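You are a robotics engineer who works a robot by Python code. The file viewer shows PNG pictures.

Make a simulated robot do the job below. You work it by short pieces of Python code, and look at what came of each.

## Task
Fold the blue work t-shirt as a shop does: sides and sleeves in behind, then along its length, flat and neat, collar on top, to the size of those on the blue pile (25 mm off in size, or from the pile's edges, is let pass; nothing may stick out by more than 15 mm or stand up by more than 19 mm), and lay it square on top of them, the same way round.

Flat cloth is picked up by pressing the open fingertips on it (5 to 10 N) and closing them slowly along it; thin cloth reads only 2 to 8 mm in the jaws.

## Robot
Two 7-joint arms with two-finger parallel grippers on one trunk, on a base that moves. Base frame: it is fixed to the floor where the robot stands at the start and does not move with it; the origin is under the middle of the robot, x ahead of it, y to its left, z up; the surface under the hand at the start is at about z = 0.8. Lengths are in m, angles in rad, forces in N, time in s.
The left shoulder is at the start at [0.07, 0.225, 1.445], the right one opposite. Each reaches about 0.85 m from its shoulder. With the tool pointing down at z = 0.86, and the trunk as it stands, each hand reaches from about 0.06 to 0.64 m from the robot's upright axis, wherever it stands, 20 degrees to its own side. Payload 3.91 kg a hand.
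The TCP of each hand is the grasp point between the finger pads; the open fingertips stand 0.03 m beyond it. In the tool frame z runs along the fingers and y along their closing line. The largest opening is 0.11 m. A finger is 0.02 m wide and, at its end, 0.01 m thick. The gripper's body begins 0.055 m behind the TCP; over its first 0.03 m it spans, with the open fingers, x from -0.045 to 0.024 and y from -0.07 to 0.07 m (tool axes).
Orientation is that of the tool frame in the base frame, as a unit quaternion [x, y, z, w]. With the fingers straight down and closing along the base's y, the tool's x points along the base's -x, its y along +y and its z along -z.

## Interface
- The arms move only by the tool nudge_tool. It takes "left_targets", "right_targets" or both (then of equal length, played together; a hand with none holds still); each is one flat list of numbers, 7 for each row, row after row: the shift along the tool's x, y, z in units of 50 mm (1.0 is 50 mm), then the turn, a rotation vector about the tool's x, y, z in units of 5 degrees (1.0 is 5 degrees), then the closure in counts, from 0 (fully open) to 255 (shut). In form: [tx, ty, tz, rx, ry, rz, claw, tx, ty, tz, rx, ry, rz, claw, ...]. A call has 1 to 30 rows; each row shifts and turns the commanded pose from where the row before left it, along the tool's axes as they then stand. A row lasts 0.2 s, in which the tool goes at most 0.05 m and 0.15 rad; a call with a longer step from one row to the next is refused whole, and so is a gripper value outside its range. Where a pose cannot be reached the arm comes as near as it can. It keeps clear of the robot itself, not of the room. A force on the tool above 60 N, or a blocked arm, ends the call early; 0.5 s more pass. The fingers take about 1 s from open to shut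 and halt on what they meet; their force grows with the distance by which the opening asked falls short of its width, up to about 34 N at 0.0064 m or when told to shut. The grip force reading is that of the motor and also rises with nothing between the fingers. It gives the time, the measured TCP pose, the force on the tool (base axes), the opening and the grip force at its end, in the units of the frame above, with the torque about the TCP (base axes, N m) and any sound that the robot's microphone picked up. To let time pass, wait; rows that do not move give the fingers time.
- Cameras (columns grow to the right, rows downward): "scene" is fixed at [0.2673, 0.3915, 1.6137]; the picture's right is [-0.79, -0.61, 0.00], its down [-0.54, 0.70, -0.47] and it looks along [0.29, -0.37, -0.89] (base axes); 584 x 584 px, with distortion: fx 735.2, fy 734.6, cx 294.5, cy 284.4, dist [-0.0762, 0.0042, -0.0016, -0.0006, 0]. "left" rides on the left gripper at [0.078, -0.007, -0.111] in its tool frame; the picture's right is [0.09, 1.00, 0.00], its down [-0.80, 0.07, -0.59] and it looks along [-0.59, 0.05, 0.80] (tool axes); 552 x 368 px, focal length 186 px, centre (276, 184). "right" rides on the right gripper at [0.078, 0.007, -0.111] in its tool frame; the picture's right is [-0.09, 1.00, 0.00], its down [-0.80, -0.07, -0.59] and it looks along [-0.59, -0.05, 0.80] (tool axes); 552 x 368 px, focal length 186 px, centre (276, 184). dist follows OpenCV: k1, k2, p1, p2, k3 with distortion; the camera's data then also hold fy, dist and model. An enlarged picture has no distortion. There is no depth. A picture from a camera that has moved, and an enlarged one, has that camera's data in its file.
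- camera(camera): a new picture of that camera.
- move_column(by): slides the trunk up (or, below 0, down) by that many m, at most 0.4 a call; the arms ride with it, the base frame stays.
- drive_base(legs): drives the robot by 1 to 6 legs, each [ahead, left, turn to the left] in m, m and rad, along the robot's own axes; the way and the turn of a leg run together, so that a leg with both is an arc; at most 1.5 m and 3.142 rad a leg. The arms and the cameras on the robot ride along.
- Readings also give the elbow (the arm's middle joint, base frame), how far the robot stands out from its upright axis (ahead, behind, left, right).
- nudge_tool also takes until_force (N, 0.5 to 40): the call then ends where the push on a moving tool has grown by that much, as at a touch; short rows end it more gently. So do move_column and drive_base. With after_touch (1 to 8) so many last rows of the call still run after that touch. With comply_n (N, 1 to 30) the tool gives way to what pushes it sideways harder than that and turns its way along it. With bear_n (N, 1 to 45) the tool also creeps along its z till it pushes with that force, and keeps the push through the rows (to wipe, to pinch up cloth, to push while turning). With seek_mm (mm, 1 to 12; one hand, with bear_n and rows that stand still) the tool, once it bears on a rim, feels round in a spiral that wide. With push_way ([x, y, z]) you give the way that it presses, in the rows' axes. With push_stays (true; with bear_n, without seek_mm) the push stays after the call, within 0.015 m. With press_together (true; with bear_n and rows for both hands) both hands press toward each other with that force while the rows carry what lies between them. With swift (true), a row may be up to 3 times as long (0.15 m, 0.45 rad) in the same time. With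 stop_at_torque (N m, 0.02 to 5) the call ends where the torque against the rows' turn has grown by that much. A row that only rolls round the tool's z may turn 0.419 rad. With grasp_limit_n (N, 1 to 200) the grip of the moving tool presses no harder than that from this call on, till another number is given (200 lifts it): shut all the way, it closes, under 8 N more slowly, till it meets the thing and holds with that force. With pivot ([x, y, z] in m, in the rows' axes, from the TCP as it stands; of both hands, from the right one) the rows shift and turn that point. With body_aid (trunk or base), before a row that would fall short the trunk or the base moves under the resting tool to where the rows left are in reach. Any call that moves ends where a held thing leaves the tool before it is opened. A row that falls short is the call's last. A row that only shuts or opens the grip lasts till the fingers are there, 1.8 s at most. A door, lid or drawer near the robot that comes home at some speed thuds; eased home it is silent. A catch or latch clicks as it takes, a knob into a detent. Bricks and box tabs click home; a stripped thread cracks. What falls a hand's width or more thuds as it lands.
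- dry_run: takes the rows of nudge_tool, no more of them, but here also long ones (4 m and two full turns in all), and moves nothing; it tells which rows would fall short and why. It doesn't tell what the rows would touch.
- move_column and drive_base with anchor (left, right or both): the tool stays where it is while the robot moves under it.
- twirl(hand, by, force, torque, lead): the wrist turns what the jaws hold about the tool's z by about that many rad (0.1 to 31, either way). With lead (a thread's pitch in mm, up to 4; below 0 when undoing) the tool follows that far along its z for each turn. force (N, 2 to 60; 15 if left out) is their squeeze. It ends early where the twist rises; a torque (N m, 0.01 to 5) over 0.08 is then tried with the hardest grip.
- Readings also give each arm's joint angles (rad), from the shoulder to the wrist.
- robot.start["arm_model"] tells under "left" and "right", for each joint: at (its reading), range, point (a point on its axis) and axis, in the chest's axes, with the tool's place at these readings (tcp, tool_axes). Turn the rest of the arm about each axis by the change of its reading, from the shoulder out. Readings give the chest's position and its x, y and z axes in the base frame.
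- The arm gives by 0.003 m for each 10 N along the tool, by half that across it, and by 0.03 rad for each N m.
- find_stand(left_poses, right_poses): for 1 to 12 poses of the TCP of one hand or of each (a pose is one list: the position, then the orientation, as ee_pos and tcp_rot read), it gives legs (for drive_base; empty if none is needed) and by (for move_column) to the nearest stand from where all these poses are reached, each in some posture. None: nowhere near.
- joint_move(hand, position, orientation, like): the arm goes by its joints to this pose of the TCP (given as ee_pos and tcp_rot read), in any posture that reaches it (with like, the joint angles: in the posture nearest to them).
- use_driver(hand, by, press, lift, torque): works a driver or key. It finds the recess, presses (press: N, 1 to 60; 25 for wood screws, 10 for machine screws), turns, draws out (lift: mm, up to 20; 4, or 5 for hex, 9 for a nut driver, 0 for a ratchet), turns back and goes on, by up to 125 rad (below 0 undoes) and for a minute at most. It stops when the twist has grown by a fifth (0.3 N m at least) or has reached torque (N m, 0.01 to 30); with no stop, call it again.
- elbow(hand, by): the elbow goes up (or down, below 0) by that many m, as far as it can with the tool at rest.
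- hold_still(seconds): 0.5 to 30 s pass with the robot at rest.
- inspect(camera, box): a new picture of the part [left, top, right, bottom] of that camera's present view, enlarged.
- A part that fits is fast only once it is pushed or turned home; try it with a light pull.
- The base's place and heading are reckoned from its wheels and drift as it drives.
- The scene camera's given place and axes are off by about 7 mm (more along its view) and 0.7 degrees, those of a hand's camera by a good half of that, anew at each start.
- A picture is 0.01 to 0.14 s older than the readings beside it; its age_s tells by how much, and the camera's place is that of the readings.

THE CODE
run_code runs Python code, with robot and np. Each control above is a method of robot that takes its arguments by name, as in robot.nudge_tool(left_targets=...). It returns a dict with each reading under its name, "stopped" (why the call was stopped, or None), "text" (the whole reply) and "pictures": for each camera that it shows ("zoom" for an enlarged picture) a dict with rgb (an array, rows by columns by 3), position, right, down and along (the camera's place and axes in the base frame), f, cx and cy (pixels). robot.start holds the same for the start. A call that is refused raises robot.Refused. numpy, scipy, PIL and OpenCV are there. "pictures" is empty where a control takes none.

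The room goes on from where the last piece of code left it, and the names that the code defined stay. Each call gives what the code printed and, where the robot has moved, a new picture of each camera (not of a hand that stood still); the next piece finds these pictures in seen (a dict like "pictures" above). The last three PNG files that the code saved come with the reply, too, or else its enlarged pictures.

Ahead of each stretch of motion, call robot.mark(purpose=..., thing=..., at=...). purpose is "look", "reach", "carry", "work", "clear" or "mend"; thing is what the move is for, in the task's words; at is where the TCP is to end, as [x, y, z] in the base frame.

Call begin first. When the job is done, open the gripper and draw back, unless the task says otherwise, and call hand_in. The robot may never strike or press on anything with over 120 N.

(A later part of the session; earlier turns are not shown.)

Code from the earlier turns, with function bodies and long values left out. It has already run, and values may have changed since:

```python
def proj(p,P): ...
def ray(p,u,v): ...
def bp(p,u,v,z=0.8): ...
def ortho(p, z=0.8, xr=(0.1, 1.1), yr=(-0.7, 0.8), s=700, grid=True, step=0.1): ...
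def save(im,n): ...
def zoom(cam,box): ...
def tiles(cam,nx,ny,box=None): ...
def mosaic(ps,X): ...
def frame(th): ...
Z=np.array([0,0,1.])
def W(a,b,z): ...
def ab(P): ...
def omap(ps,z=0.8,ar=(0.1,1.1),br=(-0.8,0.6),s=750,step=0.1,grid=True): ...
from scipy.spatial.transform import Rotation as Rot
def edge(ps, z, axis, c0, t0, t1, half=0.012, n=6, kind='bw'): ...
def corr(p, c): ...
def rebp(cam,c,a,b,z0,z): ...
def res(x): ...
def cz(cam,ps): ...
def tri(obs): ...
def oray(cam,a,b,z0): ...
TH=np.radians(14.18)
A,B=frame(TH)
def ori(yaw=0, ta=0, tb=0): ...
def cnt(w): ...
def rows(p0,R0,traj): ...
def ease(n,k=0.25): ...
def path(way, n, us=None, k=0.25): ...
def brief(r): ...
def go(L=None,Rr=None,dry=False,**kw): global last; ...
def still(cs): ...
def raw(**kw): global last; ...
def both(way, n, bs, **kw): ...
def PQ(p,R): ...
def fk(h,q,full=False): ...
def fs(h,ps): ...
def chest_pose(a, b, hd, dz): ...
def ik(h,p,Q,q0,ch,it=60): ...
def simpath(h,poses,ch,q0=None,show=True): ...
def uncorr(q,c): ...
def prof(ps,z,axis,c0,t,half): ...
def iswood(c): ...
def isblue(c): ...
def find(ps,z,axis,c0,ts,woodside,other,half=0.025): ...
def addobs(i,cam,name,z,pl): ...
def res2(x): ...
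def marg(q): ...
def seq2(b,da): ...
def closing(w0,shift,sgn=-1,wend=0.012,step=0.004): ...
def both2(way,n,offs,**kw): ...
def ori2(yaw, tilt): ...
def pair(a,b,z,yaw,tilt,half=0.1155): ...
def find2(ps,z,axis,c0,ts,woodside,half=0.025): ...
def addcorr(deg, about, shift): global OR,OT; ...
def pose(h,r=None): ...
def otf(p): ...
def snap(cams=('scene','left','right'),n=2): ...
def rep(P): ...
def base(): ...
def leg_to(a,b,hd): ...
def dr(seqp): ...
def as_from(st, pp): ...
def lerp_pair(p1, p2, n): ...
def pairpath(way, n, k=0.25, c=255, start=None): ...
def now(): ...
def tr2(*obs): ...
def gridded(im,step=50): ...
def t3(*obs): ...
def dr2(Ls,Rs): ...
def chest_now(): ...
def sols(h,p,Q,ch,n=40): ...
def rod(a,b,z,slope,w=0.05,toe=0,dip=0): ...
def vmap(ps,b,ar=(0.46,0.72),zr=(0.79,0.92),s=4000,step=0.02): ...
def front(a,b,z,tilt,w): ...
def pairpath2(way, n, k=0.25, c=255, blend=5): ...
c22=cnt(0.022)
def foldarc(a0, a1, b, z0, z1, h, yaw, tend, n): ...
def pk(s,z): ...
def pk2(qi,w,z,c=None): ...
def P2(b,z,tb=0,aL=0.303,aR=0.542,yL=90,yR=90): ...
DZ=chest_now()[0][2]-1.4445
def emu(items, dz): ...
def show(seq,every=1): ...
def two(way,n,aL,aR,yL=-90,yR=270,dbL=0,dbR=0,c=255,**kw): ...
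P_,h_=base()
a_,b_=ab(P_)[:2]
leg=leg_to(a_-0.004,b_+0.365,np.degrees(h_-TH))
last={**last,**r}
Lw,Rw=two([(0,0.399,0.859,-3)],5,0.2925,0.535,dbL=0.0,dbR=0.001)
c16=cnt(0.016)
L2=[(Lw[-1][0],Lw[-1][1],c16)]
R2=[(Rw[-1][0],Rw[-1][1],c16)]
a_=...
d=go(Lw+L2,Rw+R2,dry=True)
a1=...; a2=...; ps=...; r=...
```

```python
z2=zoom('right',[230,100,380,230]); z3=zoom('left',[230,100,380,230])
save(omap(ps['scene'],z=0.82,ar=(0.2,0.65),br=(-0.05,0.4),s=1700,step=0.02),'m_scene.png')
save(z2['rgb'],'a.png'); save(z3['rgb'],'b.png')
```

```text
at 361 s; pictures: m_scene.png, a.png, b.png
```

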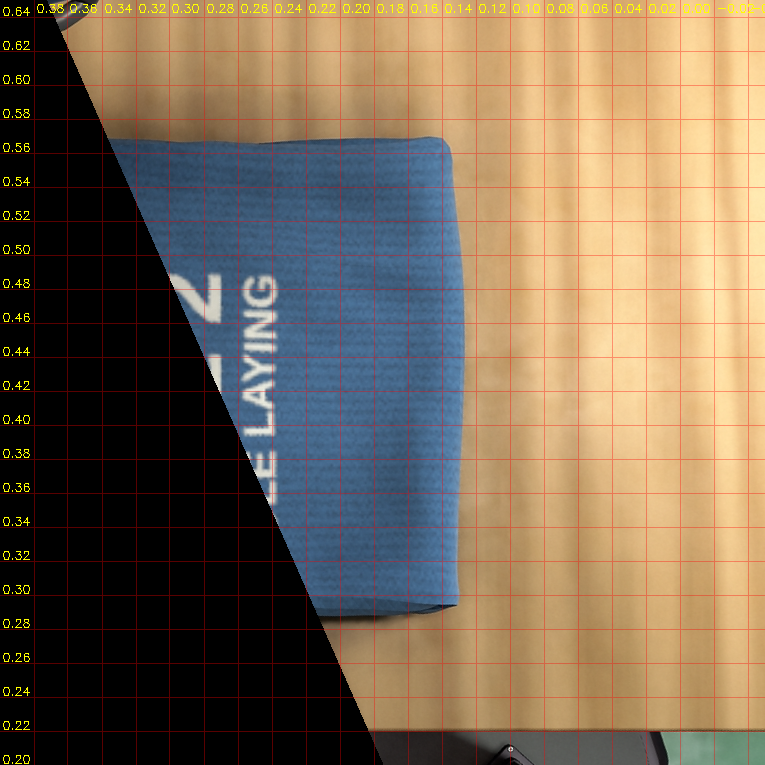

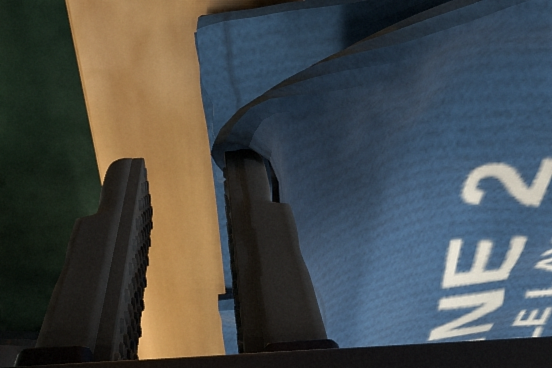

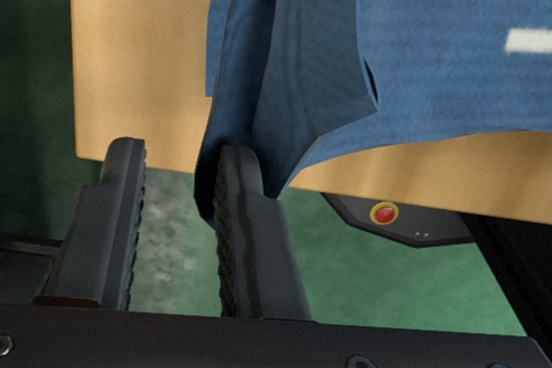

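```python
def P3(b,z,tb=0,aL=0.2935,aR=0.534): return P2(b,z,tb,aL,aR,yL=-90,yR=270)
for bA,tb,dz in ((0.11,-10,0),(0.13,-10,0),(0.13,0,0),(0.15,0,0),(0.11,-10,0.1),(0.11,0,0.1),(0.13,10,0.1)):
    seq=[P3(0.33,1.01,0),P3(0.22,1.10,tb/2),P3(bA,1.13,tb),P3(bA-0.005,1.075,tb),P3(0.25,0.98,0),P3(0.39,0.865,-8)]
    seq=[tuple((p-Z*dz*(1 if 0<i<4 else 0),Q) for p,Q in s) for i,s in enumerate(seq)]
    print(bA,tb,dz,dr(seq))
```

```text
0.11 -10 0 left hand would fall short: row 3, 4 (row 3: the arm would meet the robot's body; short by 0.014 m and 0.017 rad; another posture of the arm reaches the last pose; with body_aid the robot looks for a place from which the rows are in reach)
0.13 -10 0 every row is in reach
0.13 0 0 left hand would fall short: row 3, 4 (row 3: the arm would meet the robot's body; short by 0.024 m and 0.0 rad; another posture of the arm reaches the last pose; with body_aid the robot looks for a place from which the rows are in reach)
0.15 0 0 left hand would fall short: row 3 (row 3: the arm would meet the robot's body; short by 0.01 m and 0.0 rad; another posture of the arm reaches the last pose; with body_aid the robot looks for a place from which the rows are in reach)
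0.11 -10 0.1 every row is in reach
0.11 0 0.1 left hand would fall short: row 3, 4 (row 3: the arm would meet the robot's body; short by 0.025 m and 0.0 rad; another posture of the arm reaches the last pose; with body_aid the robot looks for a place from which the rows are in reach)
0.13 10 0.1 left hand would fall short: row 3, 4 (row 3: the arm would meet the robot's body; short by 0.043 m and 0.035 rad; another posture of the arm reaches the last pose; with body_aid the robot looks for a place from which the rows are in reach)
at 361 s; pictures: scene
```

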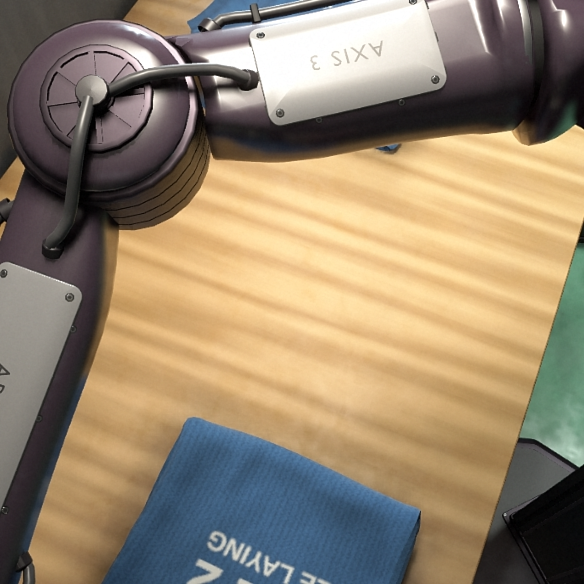

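```python
zl=otf(cz('left',[zoom('left',[0,0,330,220])])[0]); zr=otf(cz('right',[zoom('right',[0,0,330,220])])[0])
zl2=otf(cz('left',[zoom('left',[0,148,330,368])])[0]); zr2=otf(cz('right',[zoom('right',[0,148,330,368])])[0])
br=lambda im:np.clip(255*(im/255.)**0.6,0,255).astype(np.uint8)
save(np.vstack([np.hstack([gridded(br(zl['rgb'])),gridded(br(zr['rgb']))]),np.hstack([gridded(br(zl2['rgb'])),gridded(br(zr2['rgb']))])]),'a.png')
print(ab(zl['position']),ab(zr['position']))
```

```text
[0.37116456 0.41323346 1.07386507] [0.61406914 0.4041209  1.06396759]
at 361 s; pictures: a.png
```

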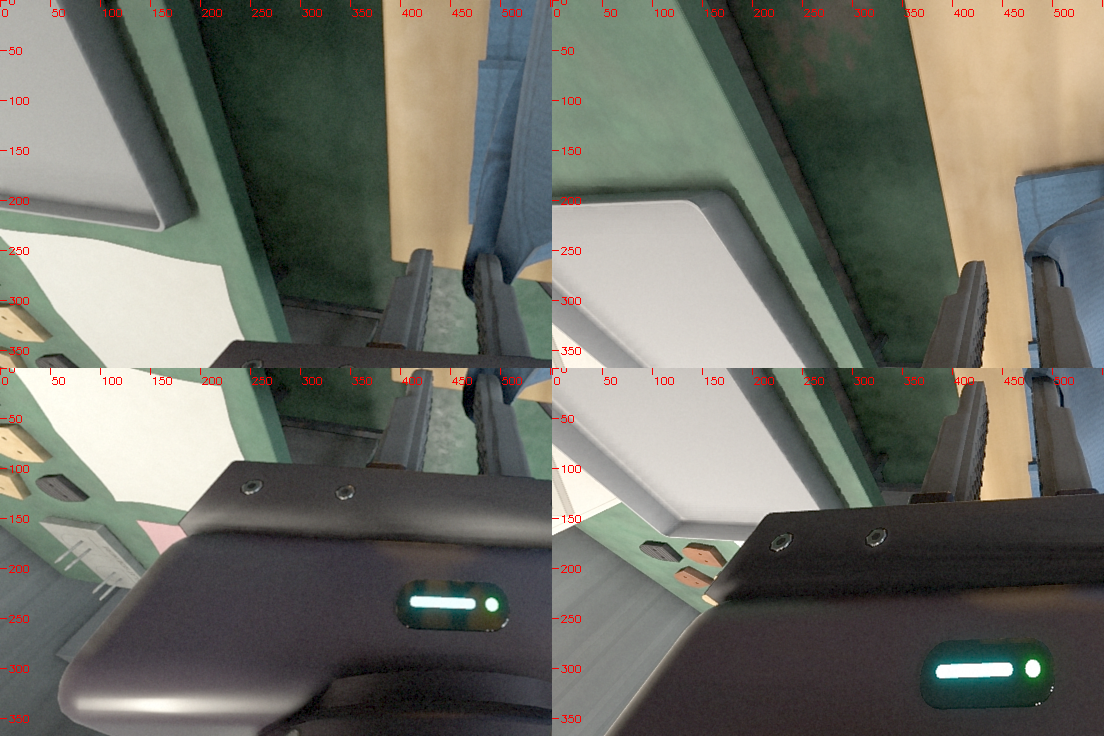

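```python
rowsim=[]
for z in (0.78,0.85,0.92):
    a1=omap(ps['left'],z=z,ar=(-0.25,0.85),br=(0.45,1.2),s=330,step=0.1); a2=omap(ps['right'],z=z,ar=(-0.25,0.85),br=(0.45,1.2),s=330,step=0.1)
    rowsim.append(np.hstack([br(a1),br(a2)]))
save(np.hstack(rowsim),'a.png')
```

```text
at 361 s; pictures: a.png
```

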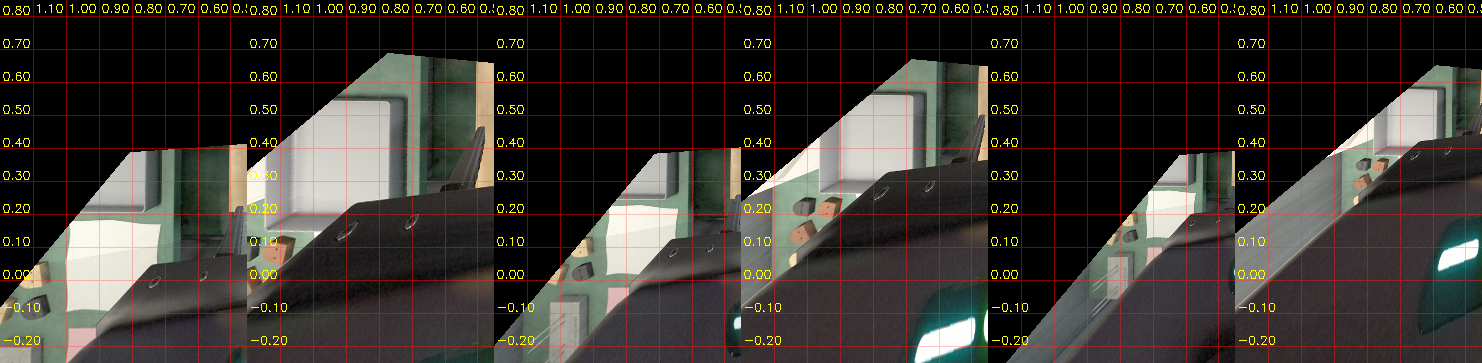

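```python
# table foot from the earlier left picture (pose as printed then)
zt_=np.array([0.11,0.13,-0.985]); xt_=np.array([-0.75,0.66,0.0]); zt_/=np.linalg.norm(zt_); xt_-=zt_*(xt_@zt_); xt_/=np.linalg.norm(xt_); M_=np.stack([xt_,np.cross(zt_,xt_),zt_],1)
c_=np.array([0.0092,0.1466,0.9303])+M_@np.array([0.078,-0.007,-0.111])
for u,v in((318,68),(322,62),(345,76),(470,103),(175,105),(232,135),(236,165)):
    d_=M_@(np.array([0.09,1,0])*(u-276)/186+np.array([-0.8,0.07,-0.59])*(v-184)/186+np.array([-0.59,0.05,0.8]))
    print((u,v),[np.round(c_+d_*(z-c_[2])/d_[2],3).tolist() for z in(0.03,0.15)])
S0=(ab(base()[0])[0],ab(base()[0])[1],np.degrees(base()[1]-TH))
for b2,dz,tb in ((0.155,-0.19,-48),(0.155,-0.24,-48),(0.17,-0.22,-48),(0.155,-0.24,-42)):
    S2=(0.08,b2,S0[2])
    it=[(S0,P3(0.3,1.03,-5)),(S0,P3(0.125,1.125,-15)),(S0,P3(0.19,0.99,-20))]
    seq=emu(it,DZ)+emu([(S2,P3(0.36,0.88,-38)),(S2,P3(0.424,0.853,tb)),(S2,P3(0.465,0.868,tb)),(S2,P3(0.48,0.92,tb+10))],dz)
    print(b2,dz,tb,dr(seq))
```

```text
(318, 68) [[0.236, 0.43, 0.03], [0.2, 0.4, 0.15]]
(322, 62) [[0.226, 0.458, 0.03], [0.191, 0.424, 0.15]]
(345, 76) [[0.354, 0.529, 0.03], [0.304, 0.488, 0.15]]
(470, 103) [[1.01, 1.146, 0.03], [0.882, 1.031, 0.15]]
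(175, 105) [[-0.066, -0.223, 0.03], [-0.066, -0.175, 0.15]]
(232, 135) [[0.215, -0.123, 0.03], [0.182, -0.087, 0.15]]
(236, 165) [[0.369, -0.239, 0.03], [0.317, -0.19, 0.15]]
0.155 -0.19 -48 right hand would fall short: row 5, 6, 7 (row 5: joint 3, 5 at its end (1 is at the shoulder); short by 0.066 m and 0.175 rad; the last pose is in reach with the trunk moved by 0.05 m; with body_aid the robot looks for a place from which the rows are in reach)
0.155 -0.24 -48 right hand would fall short: row 5, 6, 7 (row 5: joint 3, 5 at its end (1 is at the shoulder); short by 0.067 m and 0.175 rad; the last pose is in reach with the trunk moved by 0.1 m; with body_aid the robot looks for a place from which the rows are in reach)
0.17 -0.22 -48 right hand would fall short: row 5, 6, 7 (row 5: joint 3, 5 at its end (1 is at the shoulder); short by 0.059 m and 0.157 rad; the last pose is in reach with the trunk moved by 0.1 m; with body_aid the robot looks for a place from which the rows are in reach)
0.155 -0.24 -42 right hand would fall short: row 5, 6, 7 (row 5: joint 3, 5 at its end (1 is at the shoulder); short by 0.065 m and 0.07 rad; the last pose is in reach with the trunk moved by 0.1 m; with body_aid the robot looks for a place from which the rows are in reach)
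at 361 s; pictures: scene
```

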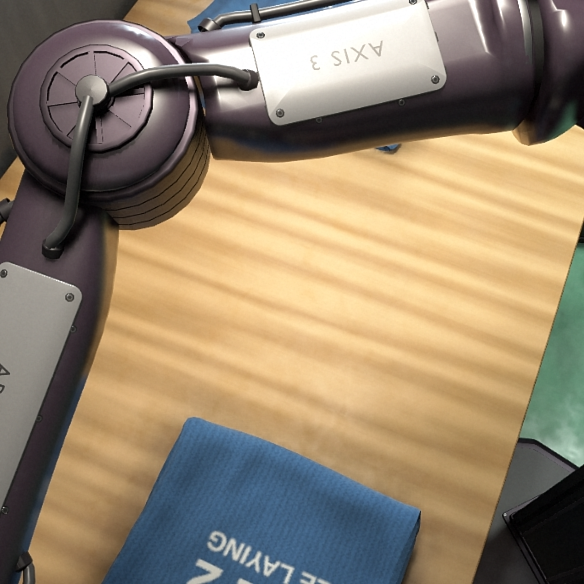

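```python
q_r=np.array(last['right_joint angles']); q_l=np.array(last['left_joint angles'])
def feas(st,dz,bT,tb,h='right'):
    ch=chest_pose(*st,dz); q=q_r.copy() if h=='right' else q_l.copy(); em=0; i=1 if h=='right' else 0
    for pp in (P3(bT-0.1,0.93,tb*0.3),P3(bT-0.05,0.88,tb*0.7),P3(bT,0.853,tb),P3(bT+0.035,0.868,tb)):
        p,Q=pp[i]; q,e,el=ik(h,p,Q,q,ch,it=150); em=e if pp[0][0][2]>0.875 else max(em,e)
    return em,q
for st in ((0.08,0.155,47),(0.08,0.155,60),(0.08,0.155,75),(0.12,0.12,60),(0.12,0.12,75)):
    for dz in (-0.0,-0.06,-0.12,-0.2):
        print(st,dz,[ '%d:%.3f'%(tb,feas(st,dz,0.402+0.03*np.sin(np.radians(-tb)),tb)[0]) for tb in(-25,-35,-45)])
print('shifted')
for bf in (0.34,0.30,0.26):
    for dz in (0,-0.06,-0.12):
        print(bf,dz,[ '%d:%.3f'%(tb,feas((0.08,0.155,47),dz,bf+0.03*np.sin(np.radians(-tb)),tb)[0]) for tb in(-35,-45,-55)])
```

```text
(0.08, 0.155, 47) -0.0 ['-25:0.191', '-35:0.372', '-45:0.404']
(0.08, 0.155, 47) -0.06 ['-25:0.091', '-35:0.326', '-45:0.436']
(0.08, 0.155, 47) -0.12 ['-25:0.017', '-35:0.229', '-45:0.389']
(0.08, 0.155, 47) -0.2 ['-25:0.000', '-35:0.148', '-45:0.341']
(0.08, 0.155, 60) -0.0 ['-25:0.034', '-35:0.203', '-45:0.408']
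(0.08, 0.155, 60) -0.06 ['-25:0.000', '-35:0.088', '-45:0.327']
(0.08, 0.155, 60) -0.12 ['-25:0.000', '-35:0.032', '-45:0.238']
(0.08, 0.155, 60) -0.2 ['-25:0.000', '-35:0.013', '-45:0.196']
(0.08, 0.155, 75) -0.0 ['-25:0.000', '-35:0.023', '-45:0.216']
(0.08, 0.155, 75) -0.06 ['-25:0.000', '-35:0.000', '-45:0.087']
(0.08, 0.155, 75) -0.12 ['-25:0.000', '-35:0.000', '-45:0.054']
(0.08, 0.155, 75) -0.2 ['-25:0.000', '-35:0.089', '-45:0.066']
(0.12, 0.12, 60) -0.0 ['-25:0.072', '-35:0.255', '-45:0.393']
(0.12, 0.12, 60) -0.06 ['-25:0.000', '-35:0.161', '-45:0.374']
(0.12, 0.12, 60) -0.12 ['-25:0.000', '-35:0.093', '-45:0.324']
(0.12, 0.12, 60) -0.2 ['-25:0.000', '-35:0.050', '-45:0.271']
(0.12, 0.12, 75) -0.0 ['-25:0.000', '-35:0.063', '-45:0.250']
(0.12, 0.12, 75) -0.06 ['-25:0.000', '-35:0.000', '-45:0.138']
(0.12, 0.12, 75) -0.12 ['-25:0.000', '-35:0.000', '-45:0.098']
(0.12, 0.12, 75) -0.2 ['-25:0.000', '-35:0.000', '-45:0.090']
shifted
0.34 0 ['-35:0.197', '-45:0.418', '-55:0.417']
0.34 -0.06 ['-35:0.075', '-45:0.346', '-55:0.455']
0.34 -0.12 ['-35:0.035', '-45:0.256', '-55:0.408']
0.3 0 ['-35:0.083', '-45:0.308', '-55:0.471']
0.3 -0.06 ['-35:0.000', '-45:0.158', '-55:0.409']
0.3 -0.12 ['-35:0.000', '-45:0.130', '-55:0.350']
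0.26 0 ['-35:0.006', '-45:0.131', '-55:0.417']
0.26 -0.06 ['-35:0.000', '-45:0.091', '-55:0.253']
0.26 -0.12 ['-35:0.000', '-45:0.045', '-55:0.217']
at 361 s; pictures: none, as the robot has not moved
```

```python
S2=(0.08,0.155,S0[2])
def tipP(a,bf,zf,yaw,tb):
    Q=ori(yaw=yaw,tb=tb); return (W(a,bf,zf)-0.03*Q.apply([0,0,1]),Q)
def T3(bf,zf,tbL,tbR,aL=0.2935,aR=0.534): return (tipP(aL,bf,zf,-90,tbL),tipP(aR,bf,zf,270,tbR))
for tbL,tbR in ((-50,-25),(-50,-20),(-42,-20)):
    it=[(S0,T3(0.3,1.0,-5,-5)),(S0,T3(0.117,1.098,-15,-15)),(S0,T3(0.18,0.96,-20,-15))]
    E=T3(0.402,0.832,tbL,tbR)
    it+=[(S2,T3(0.35,0.87,tbL*0.8,tbR)),(S2,E),(S2,(tipP(0.299,0.445,0.848,-90,tbL),E[1])),(S2,(tipP(0.299,0.47,0.90,-90,tbL+15),E[1])),(S2,(tipP(0.299,0.47,0.90,-90,tbL+15),tipP(0.522,0.425,0.875,270,tbR)))]
    print(tbL,tbR,dr(emu(it,DZ)))
```

```text
-50 -25 every row is in reach
-50 -20 every row is in reach
-42 -20 every row is in reach
at 361 s; pictures: scene
```

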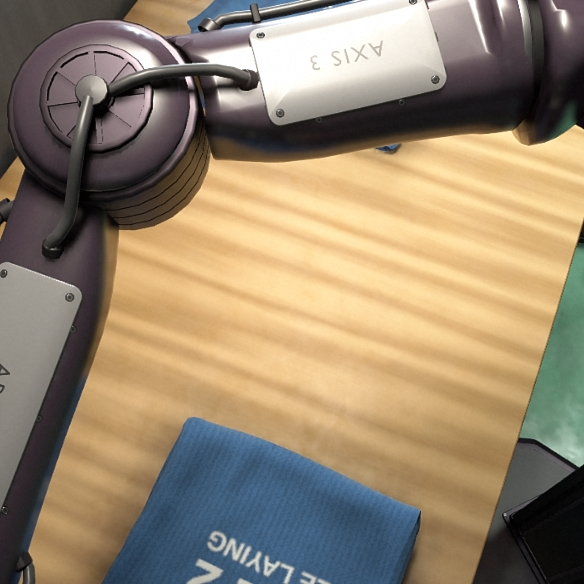

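```python
robot.mark(purpose="mend",thing="blue work t-shirt: reset the lengthwise fold that the fingers dragged on",at=rep(W(0.534,0.125,1.125)))
def cl2(w0,n=3):
    ws=list(np.linspace(w0,0.012,n+1)[1:])+[0.003]; o=[]; wp=w0
    for i,w in enumerate(ws): o+=[0,(wp-w)/2/0.05,0,0,0,0,cnt(w) if i<n else 255]; wp=w
    return [float(v) for v in o]+still([255]*3)
r=raw(left_targets=cl2(0.0213),right_targets=cl2(0.027),grasp_limit_n=200)
for h in('left','right'):
    if last[h+'_grip_force']<25: r=raw(**{h+'_targets':still([255]*3)},grasp_limit_n=30)
def twoT(wayL,wayR,n,c=255,**kw):
    out=[]
    for h,way in(('left',wayL),('right',wayR)):
        p,R=pose(h); out.append(path([(p,R,c)]+[(q,Q,c) for q,Q in way],n,**kw))
    return out
ok=min(last['left_gripper_width'],last['right_gripper_width'])>0.001
wp=[T3(0.33,0.99,0,0),T3(0.21,1.072,-9,-9),T3(0.135,1.103,-16,-16),T3(0.112,1.092,-17,-17)]
Lw,Rw=twoT([w[0] for w in wp],[w[1] for w in wp],20)
d=go(Lw,Rw,dry=True)
if ok and 'every row' in d['text']:
    r=go(Lw,Rw)
```

```text
t=362.7 stopped=None
 left: ab=[0.2926 0.416  0.9594] z^=[-0.    0.11 -0.99] x^=[ 1.  0. -0.] F=[0.6 3.6 3.5] w=0.0 g=24.0 q=[1.695, 0.405, -2.061, 1.901, -1.182, -0.122, -0.929] elb=[0.08 0.52 1.35]
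 right: ab=[0.5352 0.4129 0.9583] z^=[-0.    0.1  -0.99] x^=[ 1.  0. -0.] F=[0.9 1.2 0.2] w=0.0 g=25.6 q=[1.559, 0.314, -1.916, 1.223, -1.133, 0.086, 0.185] elb=[0.55 0.1  1.32]
t=363.4 stopped=None
 left: ab=[0.2927 0.416  0.9595] z^=[-0.    0.11 -0.99] x^=[ 1.  0. -0.] F=[1.  3.6 4.3] w=0.0 g=23.7 q=[1.695, 0.407, -2.061, 1.901, -1.182, -0.122, -0.929] elb=[0.08 0.52 1.35]
 right: ab=[0.5353 0.4128 0.9584] z^=[-0.    0.1  -0.99] x^=[ 1.  0. -0.] F=[1.1 1.3 0.3] w=0.0 g=25.7 q=[1.559, 0.314, -1.916, 1.222, -1.133, 0.087, 0.185] elb=[0.55 0.1  1.32]
every row is in reach
at 363 s; pictures: scene, right, left
```

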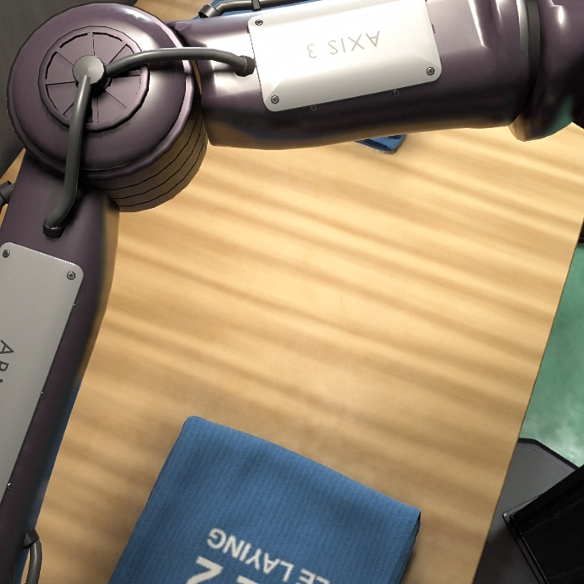

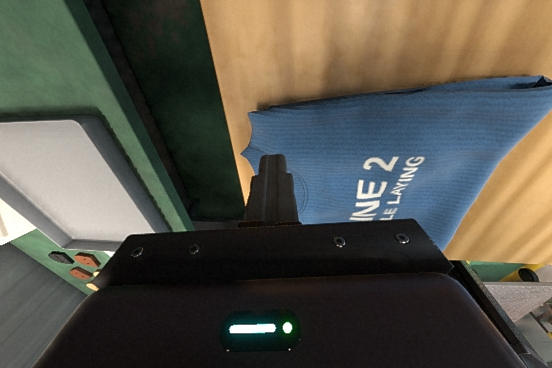

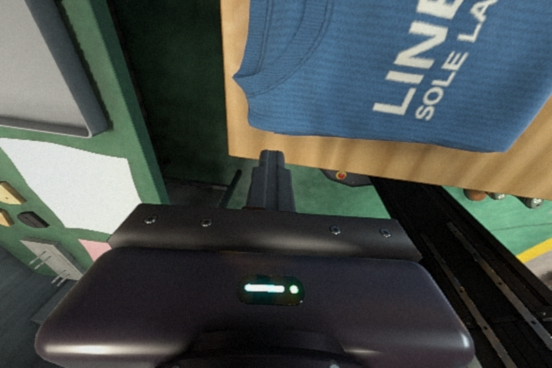

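```python
ps=snap(('scene','left','right'),2)
a1=omap(ps['left'],z=0.815,ar=(0.22,0.62),br=(0.08,0.53),s=1700,step=0.02); a2=omap(ps['right'],z=0.815,ar=(0.22,0.62),br=(0.08,0.53),s=1700,step=0.02)
save(br(np.hstack([a1,a2])),'a.png')
save(omap(ps['scene'],z=0.82,ar=(0.2,0.65),br=(0.05,0.4),s=1700,step=0.02),'m_scene.png')
z2=zoom('right',[200,60,400,200]); z3=zoom('left',[200,30,400,170])
save(br(np.hstack([z3['rgb'],z2['rgb']])),'b.png')
```

```text
at 363 s; pictures: a.png, m_scene.png, b.png
```

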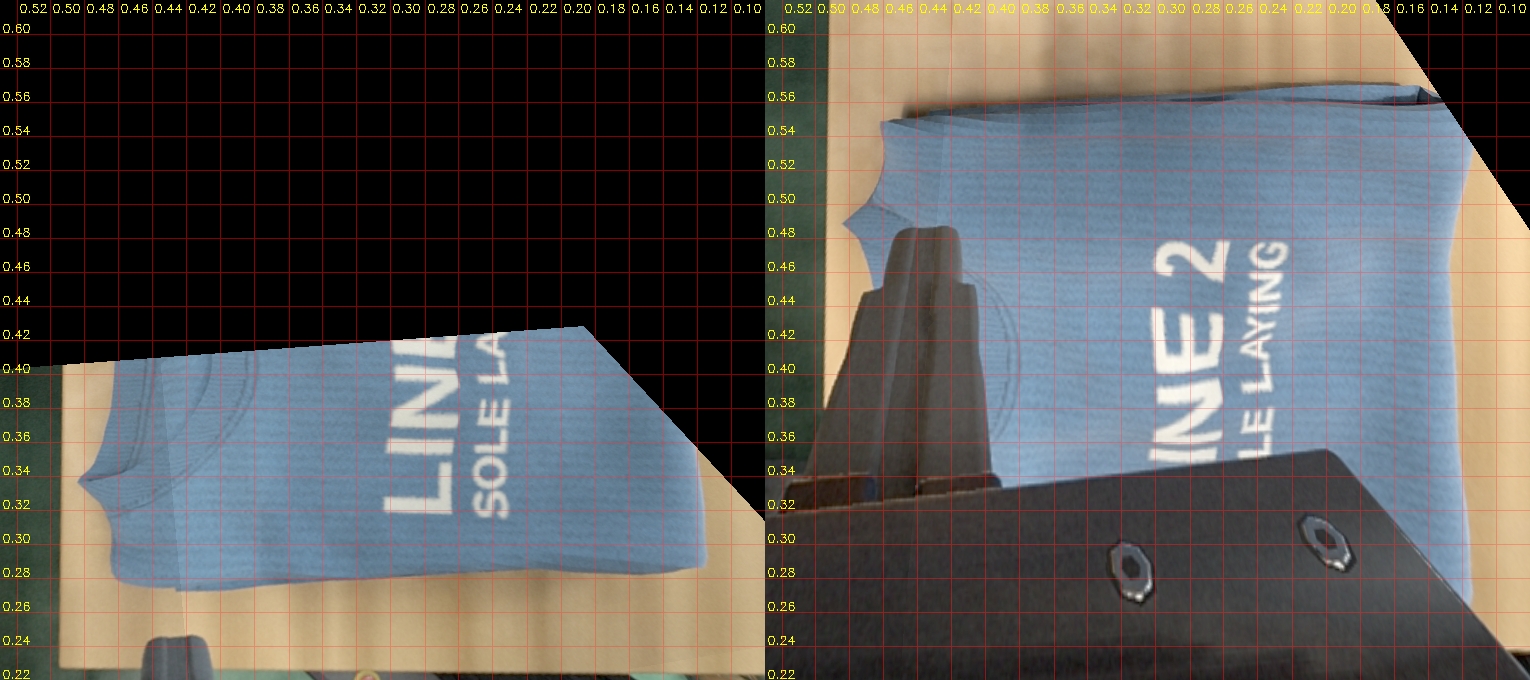

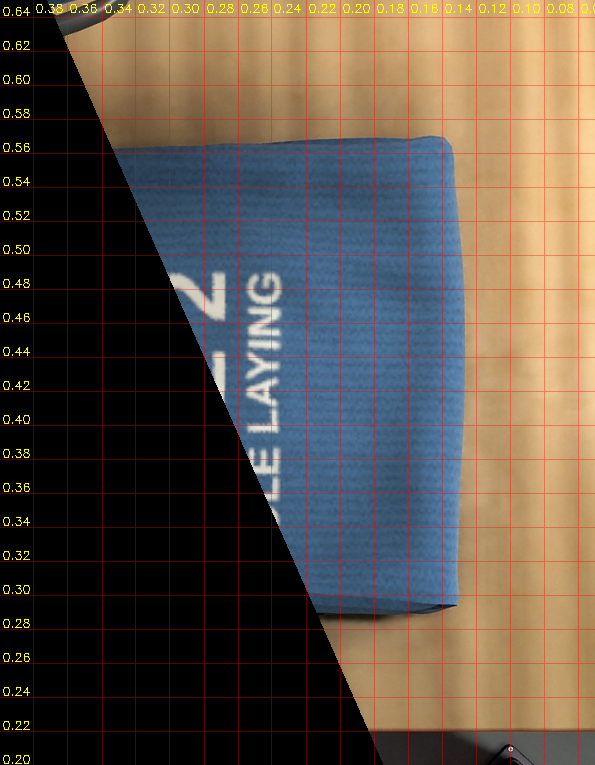

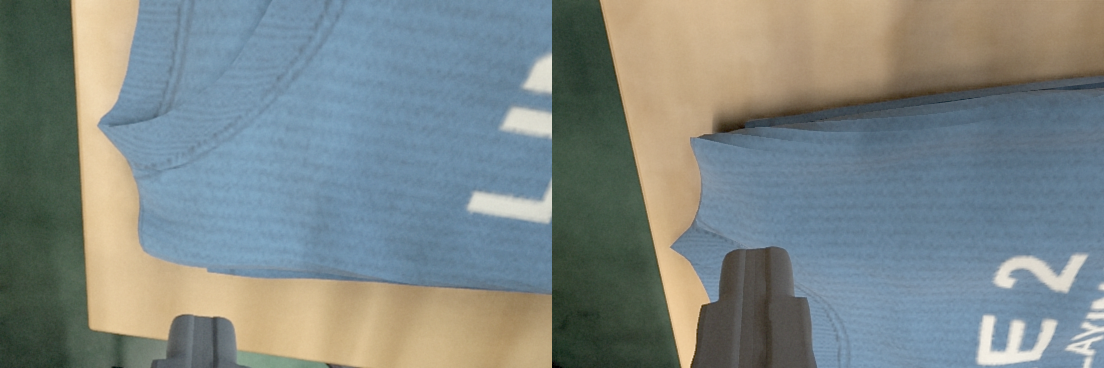

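```python
def PK(a,b,zf,yaw,lean,half=0.0855):
    # fingertip midpoint (a,b,zf); yaw 0: collar toward +b, left hand near; -90: collar toward +a
    Ry=Rot.from_rotvec(Z*np.radians(yaw)); Q=Ry*ori(tb=lean); d=Ry.apply(A)*half; c=W(a,b,zf)-0.03*Q.apply([0,0,1])
    return ((c-d,Q),(c+d,Q))
Y0=2.4
pre=[(S0,PK(0.4145,0.403,0.87,Y0,0,0.1025)),(S0,PK(0.4145,0.403,0.808,Y0,0,0.1025)),(S0,PK(0.4145,0.403,0.808,Y0,0)),(S0,PK(0.415,0.385,0.93,Y0,20)),(S0,PK(0.415,0.37,1.12,Y0,45))]
print(dr(emu(pre,DZ)))
for st in ((0.10,-0.33,-9),(0.08,-0.33,-9),(0.12,-0.33,-9),(0.10,-0.33,-16)):
    for l0,l1 in ((50,20),(40,20)):
        it=pre+[(st,PK(0.465,-0.458,1.185,-90,l0)),(st,PK(0.49,-0.458,1.15,-90,l0)),(st,PK(0.63,-0.458,1.0,-90,42)),(st,PK(0.755,-0.458,0.872,-90,l1))]
        print(st,l0,l1,dr(emu(it,DZ))[:230])
```

```text
left hand would fall short: row 5 (row 5: the arm would meet the robot's body; short by 0.042 m and 0.105 rad; the last pose is in reach with the trunk moved by -0.1 m; with body_aid the robot looks for a place from which the rows are in reach)
(0.1, -0.33, -9) 50 20 left hand would fall short: row 5, 6, 7 (row 5: the arm would meet the robot's body; short by 0.042 m and 0.105 rad; another posture of the arm reaches the last pose; with body_aid the robot looks for a place from which the rows a
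(0.1, -0.33, -9) 40 20 left hand would fall short: row 5, 6, 7 (row 5: the arm would meet the robot's body; short by 0.042 m and 0.105 rad; another posture of the arm reaches the last pose; with body_aid the robot looks for a place from which the rows a
(0.08, -0.33, -9) 50 20 left hand would fall short: row 5, 6, 7 (row 5: the arm would meet the robot's body; short by 0.042 m and 0.105 rad; another posture of the arm reaches the last pose; with body_aid the robot looks for a place from which the rows a
(0.08, -0.33, -9) 40 20 left hand would fall short: row 5, 6 (row 5: the arm would meet the robot's body; short by 0.042 m and 0.105 rad; another posture of the arm reaches the last pose; with body_aid the robot looks for a place from which the rows are 
(0.12, -0.33, -9) 50 20 left hand would fall short: row 5, 6, 7, 8 (row 5: the arm would meet the robot's body; short by 0.042 m and 0.105 rad; another posture of the arm reaches the last pose; with body_aid the robot looks for a place from which the row
(0.12, -0.33, -9) 40 20 left hand would fall short: row 5, 6, 7 (row 5: the arm would meet the robot's body; short by 0.042 m and 0.105 rad; another posture of the arm reaches the last pose; with body_aid the robot looks for a place from which the rows a
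(0.1, -0.33, -16) 50 20 left hand would fall short: row 5, 6, 7 (row 5: the arm would meet the robot's body; short by 0.042 m and 0.105 rad; another posture of the arm reaches the last pose; with body_aid the robot looks for a place from which the rows a
(0.1, -0.33, -16) 40 20 left hand would fall short: row 5, 6, 7 (row 5: the arm would meet the robot's body; short by 0.042 m and 0.105 rad; another posture of the arm reaches the last pose; with body_aid the robot looks for a place from which the rows a
at 363 s; pictures: scene
```

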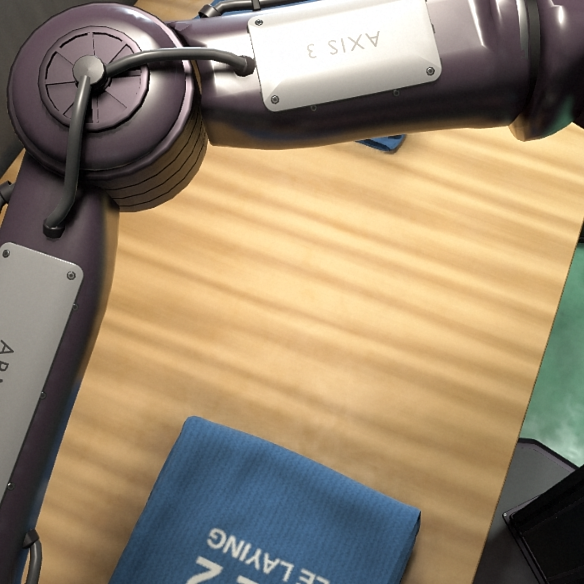

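```python
def carry_from(st,a,zf,lean,b=-0.458):
    # the pose (a,b) at stand st, as world pose at the present stand S0
    d=np.array([a-st[0],b-st[1]]); t=np.radians(S0[2]-st[2]); c_,s_=np.cos(t),np.sin(t)
    return (S0[0]+c_*d[0]-s_*d[1],S0[1]+s_*d[0]+c_*d[1],zf,-90+S0[2]-st[2],lean)
import re
for st in ((0.06,-0.33,-9),(0.09,-0.33,-9),(0.03,-0.33,-9),(0.06,-0.33,-16)):
    for l0 in (25,38,50):
        C=carry_from(st,0.475,1.18,l0)
        it=pre[:3]+[(S0,PK(0.415,0.39,0.92,Y0,l0*0.4)),(S0,PK(0.418,0.37,1.07,-5,l0*0.9)),(S0,PK(*C)),(st,PK(0.50,-0.458,1.14,-90,l0)),(st,PK(0.63,-0.458,1.0,-90,min(l0,42))),(st,PK(0.755,-0.458,0.872,-90,22))]
        t=dr(emu(it,DZ)); print(st,l0,np.round(C,2),re.sub(r'; with body_aid[^)]*','',t)[:330])
```

```text
(0.06, -0.33, -9) 25 [  0.42   0.32   1.18 -33.72  25.  ] every row is in reach
(0.06, -0.33, -9) 38 [  0.42   0.32   1.18 -33.72  38.  ] every row is in reach
(0.06, -0.33, -9) 50 [  0.42   0.32   1.18 -33.72  50.  ] left hand would fall short: row 5, 6 (row 5: the arm would meet the robot's body; short by 0.02 m and 0.07 rad; another posture of the arm reaches the last pose)
right hand would fall short: row 6 (row 6: joint 4 at its end (1 is at the shoulder); short by 0.032 m and 0.122 rad; another posture of the arm reaches the last pose)
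(0.09, -0.33, -9) 25 [  0.4    0.3    1.18 -33.72  25.  ] every row is in reach
(0.09, -0.33, -9) 38 [  0.4    0.3    1.18 -33.72  38.  ] left hand would fall short: row 6 (row 6: the arm would meet the robot's body; short by 0.009 m and 0.035 rad; another posture of the arm reaches the last pose)
right hand would fall short: row 6 (row 6: joint 4 at its end (1 is at the shoulder); short by 0.026 m and 0.087 rad; another posture of the arm reaches the last pose)
(0.09, -0.33, -9) 50 [  0.4    0.3    1.18 -33.72  50.  ] left hand would fall short: row 5, 6, 7 (row 5: the arm would meet the robot's body; short by 0.02 m and 0.07 rad; another posture of the arm reaches the last pose)
right hand would fall short: row 6, 7 (row 6: joint 4 at its end (1 is at the shoulder); short by 0.068 m and 0.209 rad; another posture of the arm reaches the last 
(0.03, -0.33, -9) 25 [  0.43   0.35   1.18 -33.72  25.  ] right hand would fall short: row 9 (row 9: joint 3 at its end (1 is at the shoulder); short by 0.008 m and 0.0 rad; another posture of the arm reaches the last pose)
(0.03, -0.33, -9) 38 [  0.43   0.35   1.18 -33.72  38.  ] right hand would fall short: row 9 (row 9: joint 3 at its end (1 is at the shoulder); short by 0.006 m and 0.017 rad; another posture of the arm reaches the last pose)
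(0.03, -0.33, -9) 50 [  0.43   0.35   1.18 -33.72  50.  ] left hand would fall short: row 5, 6 (row 5: the arm would meet the robot's body; short by 0.02 m and 0.07 rad; another posture of the arm reaches the last pose)
right hand would fall short: row 9 (row 9: the arm is stretched; short by 0.007 m and 0.017 rad; another posture of the arm reaches the last pose)
(0.06, -0.33, -16) 25 [  0.38   0.36   1.18 -26.72  25.  ] right hand would fall short: row 9 (row 9: joint 3 at its end (1 is at the shoulder); short by 0.007 m and 0.0 rad; another posture of the arm reaches the last pose)
(0.06, -0.33, -16) 38 [  0.38   0.36   1.18 -26.72  38.  ] right hand would fall short: row 9 (row 9: joint 3 at its end (1 is at the shoulder); short by 0.006 m and 0.017 rad; another posture of the arm reaches the last pose)
(0.06, -0.33, -16) 50 [  0.38   0.36   1.18 -26.72  50.  ] left hand would fall short: row 5, 6 (row 5: the arm would meet the robot's body; short by 0.02 m and 0.07 rad; another posture of the arm reaches the last pose)
right hand would fall short: row 9 (row 9: the arm is stretched; short by 0.007 m and 0.017 rad; another posture of the arm reaches the last pose)
at 363 s; pictures: scene
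```

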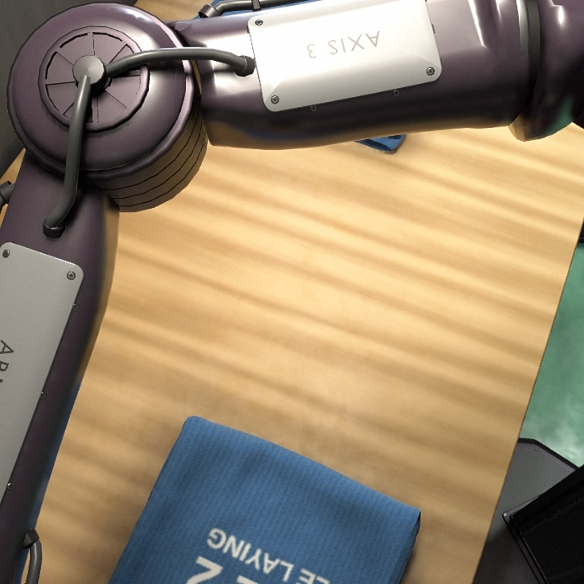

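```python
c50=cnt(0.05); pl,Rl=pose('left'); pr,Rr_=pose('right')
(eL,QL),(eR,QR)=PK(0.4145,0.403,0.852,Y0,0,0.1025)
Lw=path([(pl,Rl,255),((pl+eL)/2+W(0,0,0.012),ori(yaw=-42),c50),(eL,QL,c50)],15,us=[0,.5,1],k=0.2)
Rw=path([(pr,Rr_,255),((pr+eR)/2+W(0,0,0.012),ori(yaw=318),c50),(eR,QR,c50)],15,us=[0,.5,1],k=0.2)
d=go(Lw,Rw,dry=True)
if 'every row' in d['text']:
    robot.mark(purpose="reach",thing="folded blue work t-shirt: corners of its open end",at=rep(W(0.517,0.403,0.838)))
    r=go(Lw,Rw,grasp_limit_n=200)
    ps=snap(('left','right'),2)
    a1=omap(ps['left'],z=0.815,ar=(0.24,0.44),br=(0.35,0.51),s=3500,step=0.01); a2=omap(ps['right'],z=0.815,ar=(0.40,0.60),br=(0.35,0.51),s=3500,step=0.01)
    save(br(np.hstack([a1,a2])),'a.png')
    z2=zoom('right',[130,60,420,230]); z3=zoom('left',[130,60,420,230])
    save(br(np.vstack([z3['rgb'],z2['rgb']])),'b.png')
```

```text
every row is in reach
t=366.8 stopped=None
 left: ab=[0.3112 0.3978 0.8817] z^=[ 0. -0. -1.] x^=[-0.04  1.   -0.  ] F=[2.2 2.  3.6] w=0.0498 g=0.0 q=[1.36, 0.4, -1.904, 1.662, -1.166, -0.236, 0.461] elb=[0.08 0.52 1.26]
 right: ab=[0.5166 0.4075 0.8817] z^=[ 0.  0. -1.] x^=[-0.04  1.    0.  ] F=[ 1.9 -0.1 -0.3] w=0.0502 g=0.1 q=[1.515, 0.113, -2.197, 1.058, -0.974, 0.239, -1.318] elb=[0.51 0.15 1.3 ]
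Traceback (most recent call last):
  File "code164", line 11, in <module>
    save(br(np.hstack([a1,a2])),'a.png')
            ~~~~~~~~~^^^^^^^^^
ValueError: all the input array dimensions except for the concatenation axis must match exactly, but along dimension 0, the array at index 0 has size 700 and the array at index 1 has size 699
at 367 s; pictures: scene, right, left, 1083_zoom.png, 1084_zoom.png, 1085_zoom.png
```

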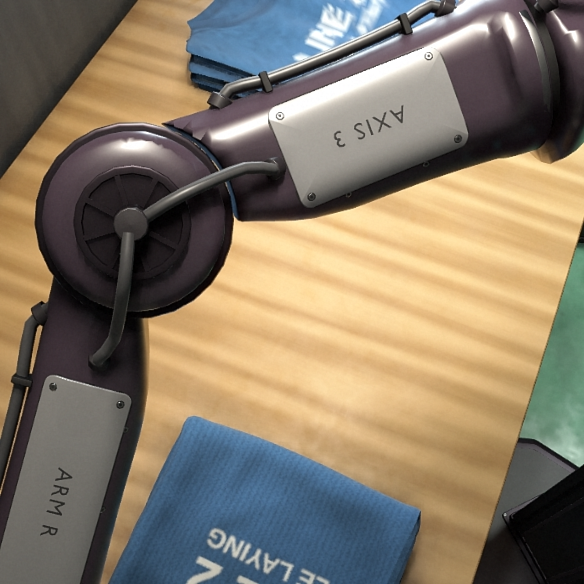

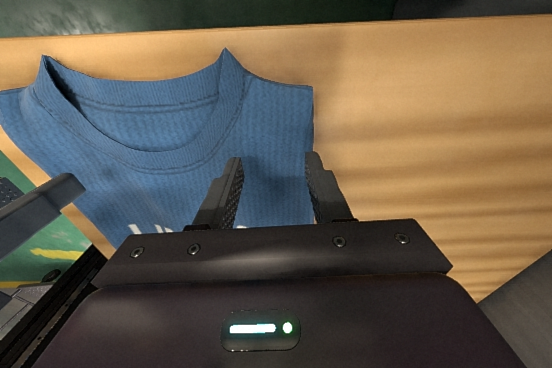

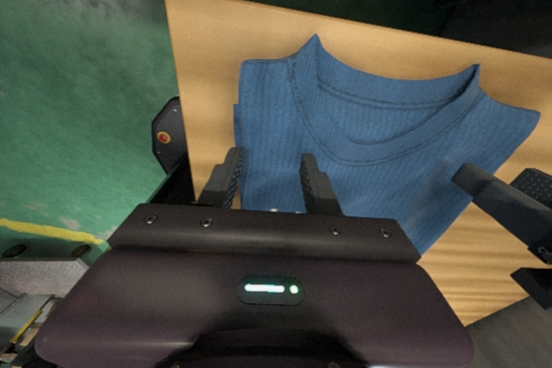

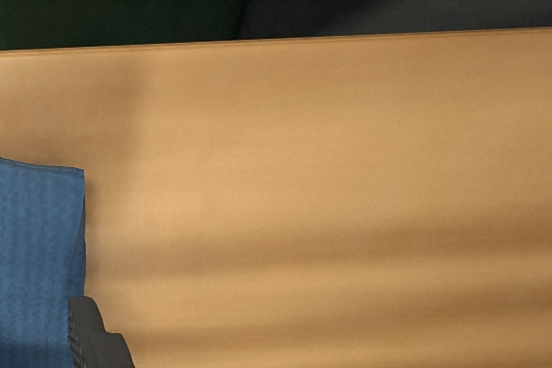

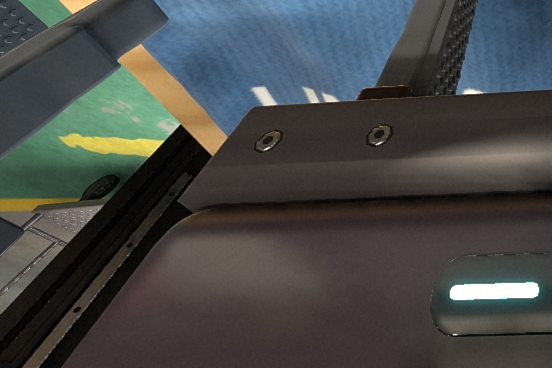

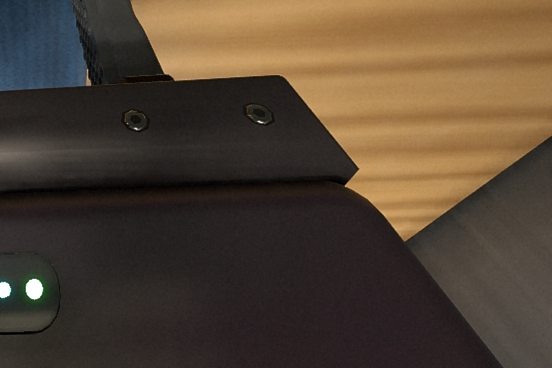

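```python
a1=omap(ps['left'],z=0.818,ar=(0.24,0.58),br=(0.35,0.51),s=2800,step=0.01); a2=omap(ps['right'],z=0.818,ar=(0.24,0.58),br=(0.35,0.51),s=2800,step=0.01)
save(br(np.hstack([a1,a2])),'a.png')
L_=otf(cz('left',[robot.camera(camera='left')['pictures']['left']])[0]); R_=otf(cz('right',[robot.camera(camera='right')['pictures']['right']])[0])
print('near neck',t3((L_,316,34),(R_,45,55))); print('far neck',t3((L_,479,65),(R_,225,48))); print('far corner',t3((L_,541,112),(R_,313,87)))
```

```text
near neck ([0.338, 0.489, 0.806], [0.0007, 0.0007])
far neck ([0.483, 0.487, 0.806], [0.0009, 0.0009])
far corner ([0.552, 0.459, 0.822], [0.0001, 0.0001])
at 367 s; pictures: a.png
```

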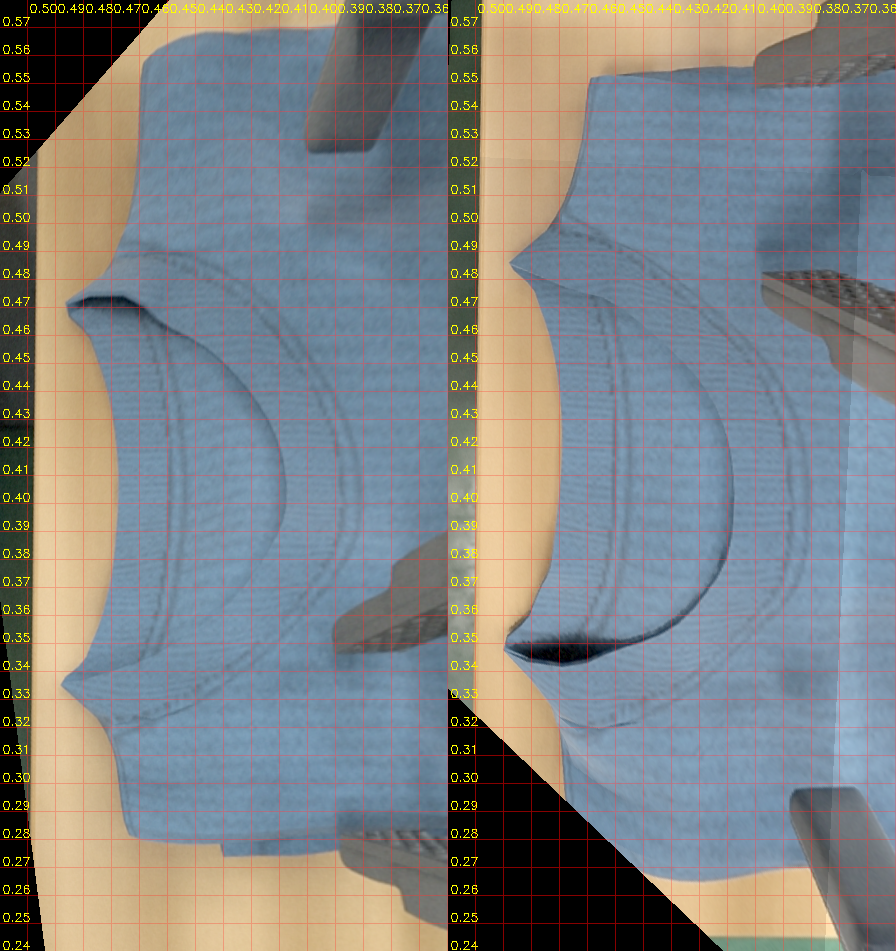

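```python
pl,Rl=pose('left'); pr,Rr_=pose('right')
r=go(path([(pl,Rl,c50),(W(0.314,0.401,0.841),QL,c50)],7),path([(pr,Rr_,c50),(W(0.516,0.406,0.841),QR,c50)],7))
r=raw(left_targets=still([c50]*7),right_targets=still([c50]*7),bear_n=8)
def cl3(sgn):
    o=[]; wp=0.05
    for w in (0.046,0.042,0.038,0.034,0.030,0.026,0.022):
        o+=[0,sgn*(wp-w)/2/0.05,0,0,0,0,cnt(w)]; wp=w
    return [float(v) for v in o+[0,sgn*0.003/0.05,0,0,0,0,255]]+still([255]*3)
r=raw(left_targets=cl3(1),right_targets=cl3(-1),bear_n=8,grasp_limit_n=200)
for h in('left','right'):
    if last[h+'_grip_force']<25: r=raw(**{h+'_targets':still([255]*3)},grasp_limit_n=30)
z2=zoom('right',[150,40,400,230]); z3=zoom('left',[150,40,400,230])
save(br(np.vstack([z3['rgb'],z2['rgb']])),'b.png')
```

```text
t=368.7 stopped=None
 left: ab=[0.3137 0.4011 0.8416] z^=[ 0.    0.01 -1.  ] x^=[-0.04  1.    0.01] F=[2.6 2.1 5. ] w=0.0498 g=0.4 q=[1.286, 0.356, -1.943, 1.541, -1.091, -0.262, 0.396] elb=[0.09 0.51 1.24]
 right: ab=[0.5161 0.4058 0.8421] z^=[-0.  0. -1.] x^=[-0.04  1.    0.  ] F=[0.6 1.5 1.2] w=0.0502 g=0.0 q=[1.393, 0.08, -2.164, 0.92, -0.965, 0.199, -1.405] elb=[0.5  0.15 1.26]
t=370.2 stopped=None
 left: ab=[0.3138 0.401  0.8393] z^=[ 0.    0.01 -1.  ] x^=[-0.04  1.    0.01] F=[1.  1.8 6.3] w=0.0498 g=0.3 q=[1.281, 0.353, -1.944, 1.531, -1.084, -0.26, 0.389] elb=[0.09 0.51 1.24]
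 right: ab=[0.5161 0.406  0.8384] z^=[-0.  0. -1.] x^=[-0.04  1.    0.  ] F=[0.8 1.9 7.4] w=0.0502 g=0.2 q=[1.381, 0.072, -2.168, 0.897, -0.958, 0.206, -1.412] elb=[0.5  0.15 1.26]
t=372.8 stopped=None
 left: ab=[0.3312 0.4018 0.8386] z^=[-0.  0. -1.] x^=[-0.04  1.    0.  ] F=[0.9 0.9 6.3] w=0.0084 g=17.9 q=[1.279, 0.302, -1.932, 1.456, -1.096, -0.232, 0.37] elb=[0.1  0.5  1.24]
 right: ab=[0.5008 0.4058 0.8384] z^=[ 0. -0. -1.] x^=[-0.04  1.   -0.  ] F=[2.5 1.3 8.1] w=0.0065 g=12.0 q=[1.382, 0.061, -2.157, 0.932, -0.972, 0.178, -1.381] elb=[0.5  0.15 1.26]
t=373.8 stopped=None
 left: ab=[0.3313 0.4019 0.8386] z^=[ 0.  0. -1.] x^=[-0.05  1.    0.  ] F=[2.5 0.9 7.3] w=0.0076 g=28.3 q=[1.278, 0.304, -1.93, 1.457, -1.094, -0.234, 0.375] elb=[0.1  0.5  1.24]
 right: ab=[0.5008 0.4058 0.8384] z^=[ 0. -0. -1.] x^=[-0.04  1.   -0.  ] F=[3.1 1.4 7.9] w=0.0065 g=11.7 q=[1.382, 0.061, -2.157, 0.932, -0.972, 0.176, -1.381] elb=[0.5  0.15 1.26]
t=374.5 stopped=None
 left: ab=[0.3311 0.4019 0.8385] z^=[ 0.  0. -1.] x^=[-0.04  1.    0.  ] F=[2.6 1.6 8.1] w=0.0076 g=28.3 q=[1.278, 0.304, -1.932, 1.457, -1.093, -0.234, 0.372] elb=[0.1  0.5  1.24]
 right: ab=[0.5004 0.4054 0.8384] z^=[ 0.    0.01 -1.  ] x^=[-0.04  1.    0.01] F=[2.2 1.8 7.6] w=0.0049 g=28.3 q=[1.384, 0.073, -2.154, 0.951, -0.963, 0.164, -1.375] elb=[0.5  0.15 1.26]
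at 375 s; pictures: scene, right, left, b.png
```

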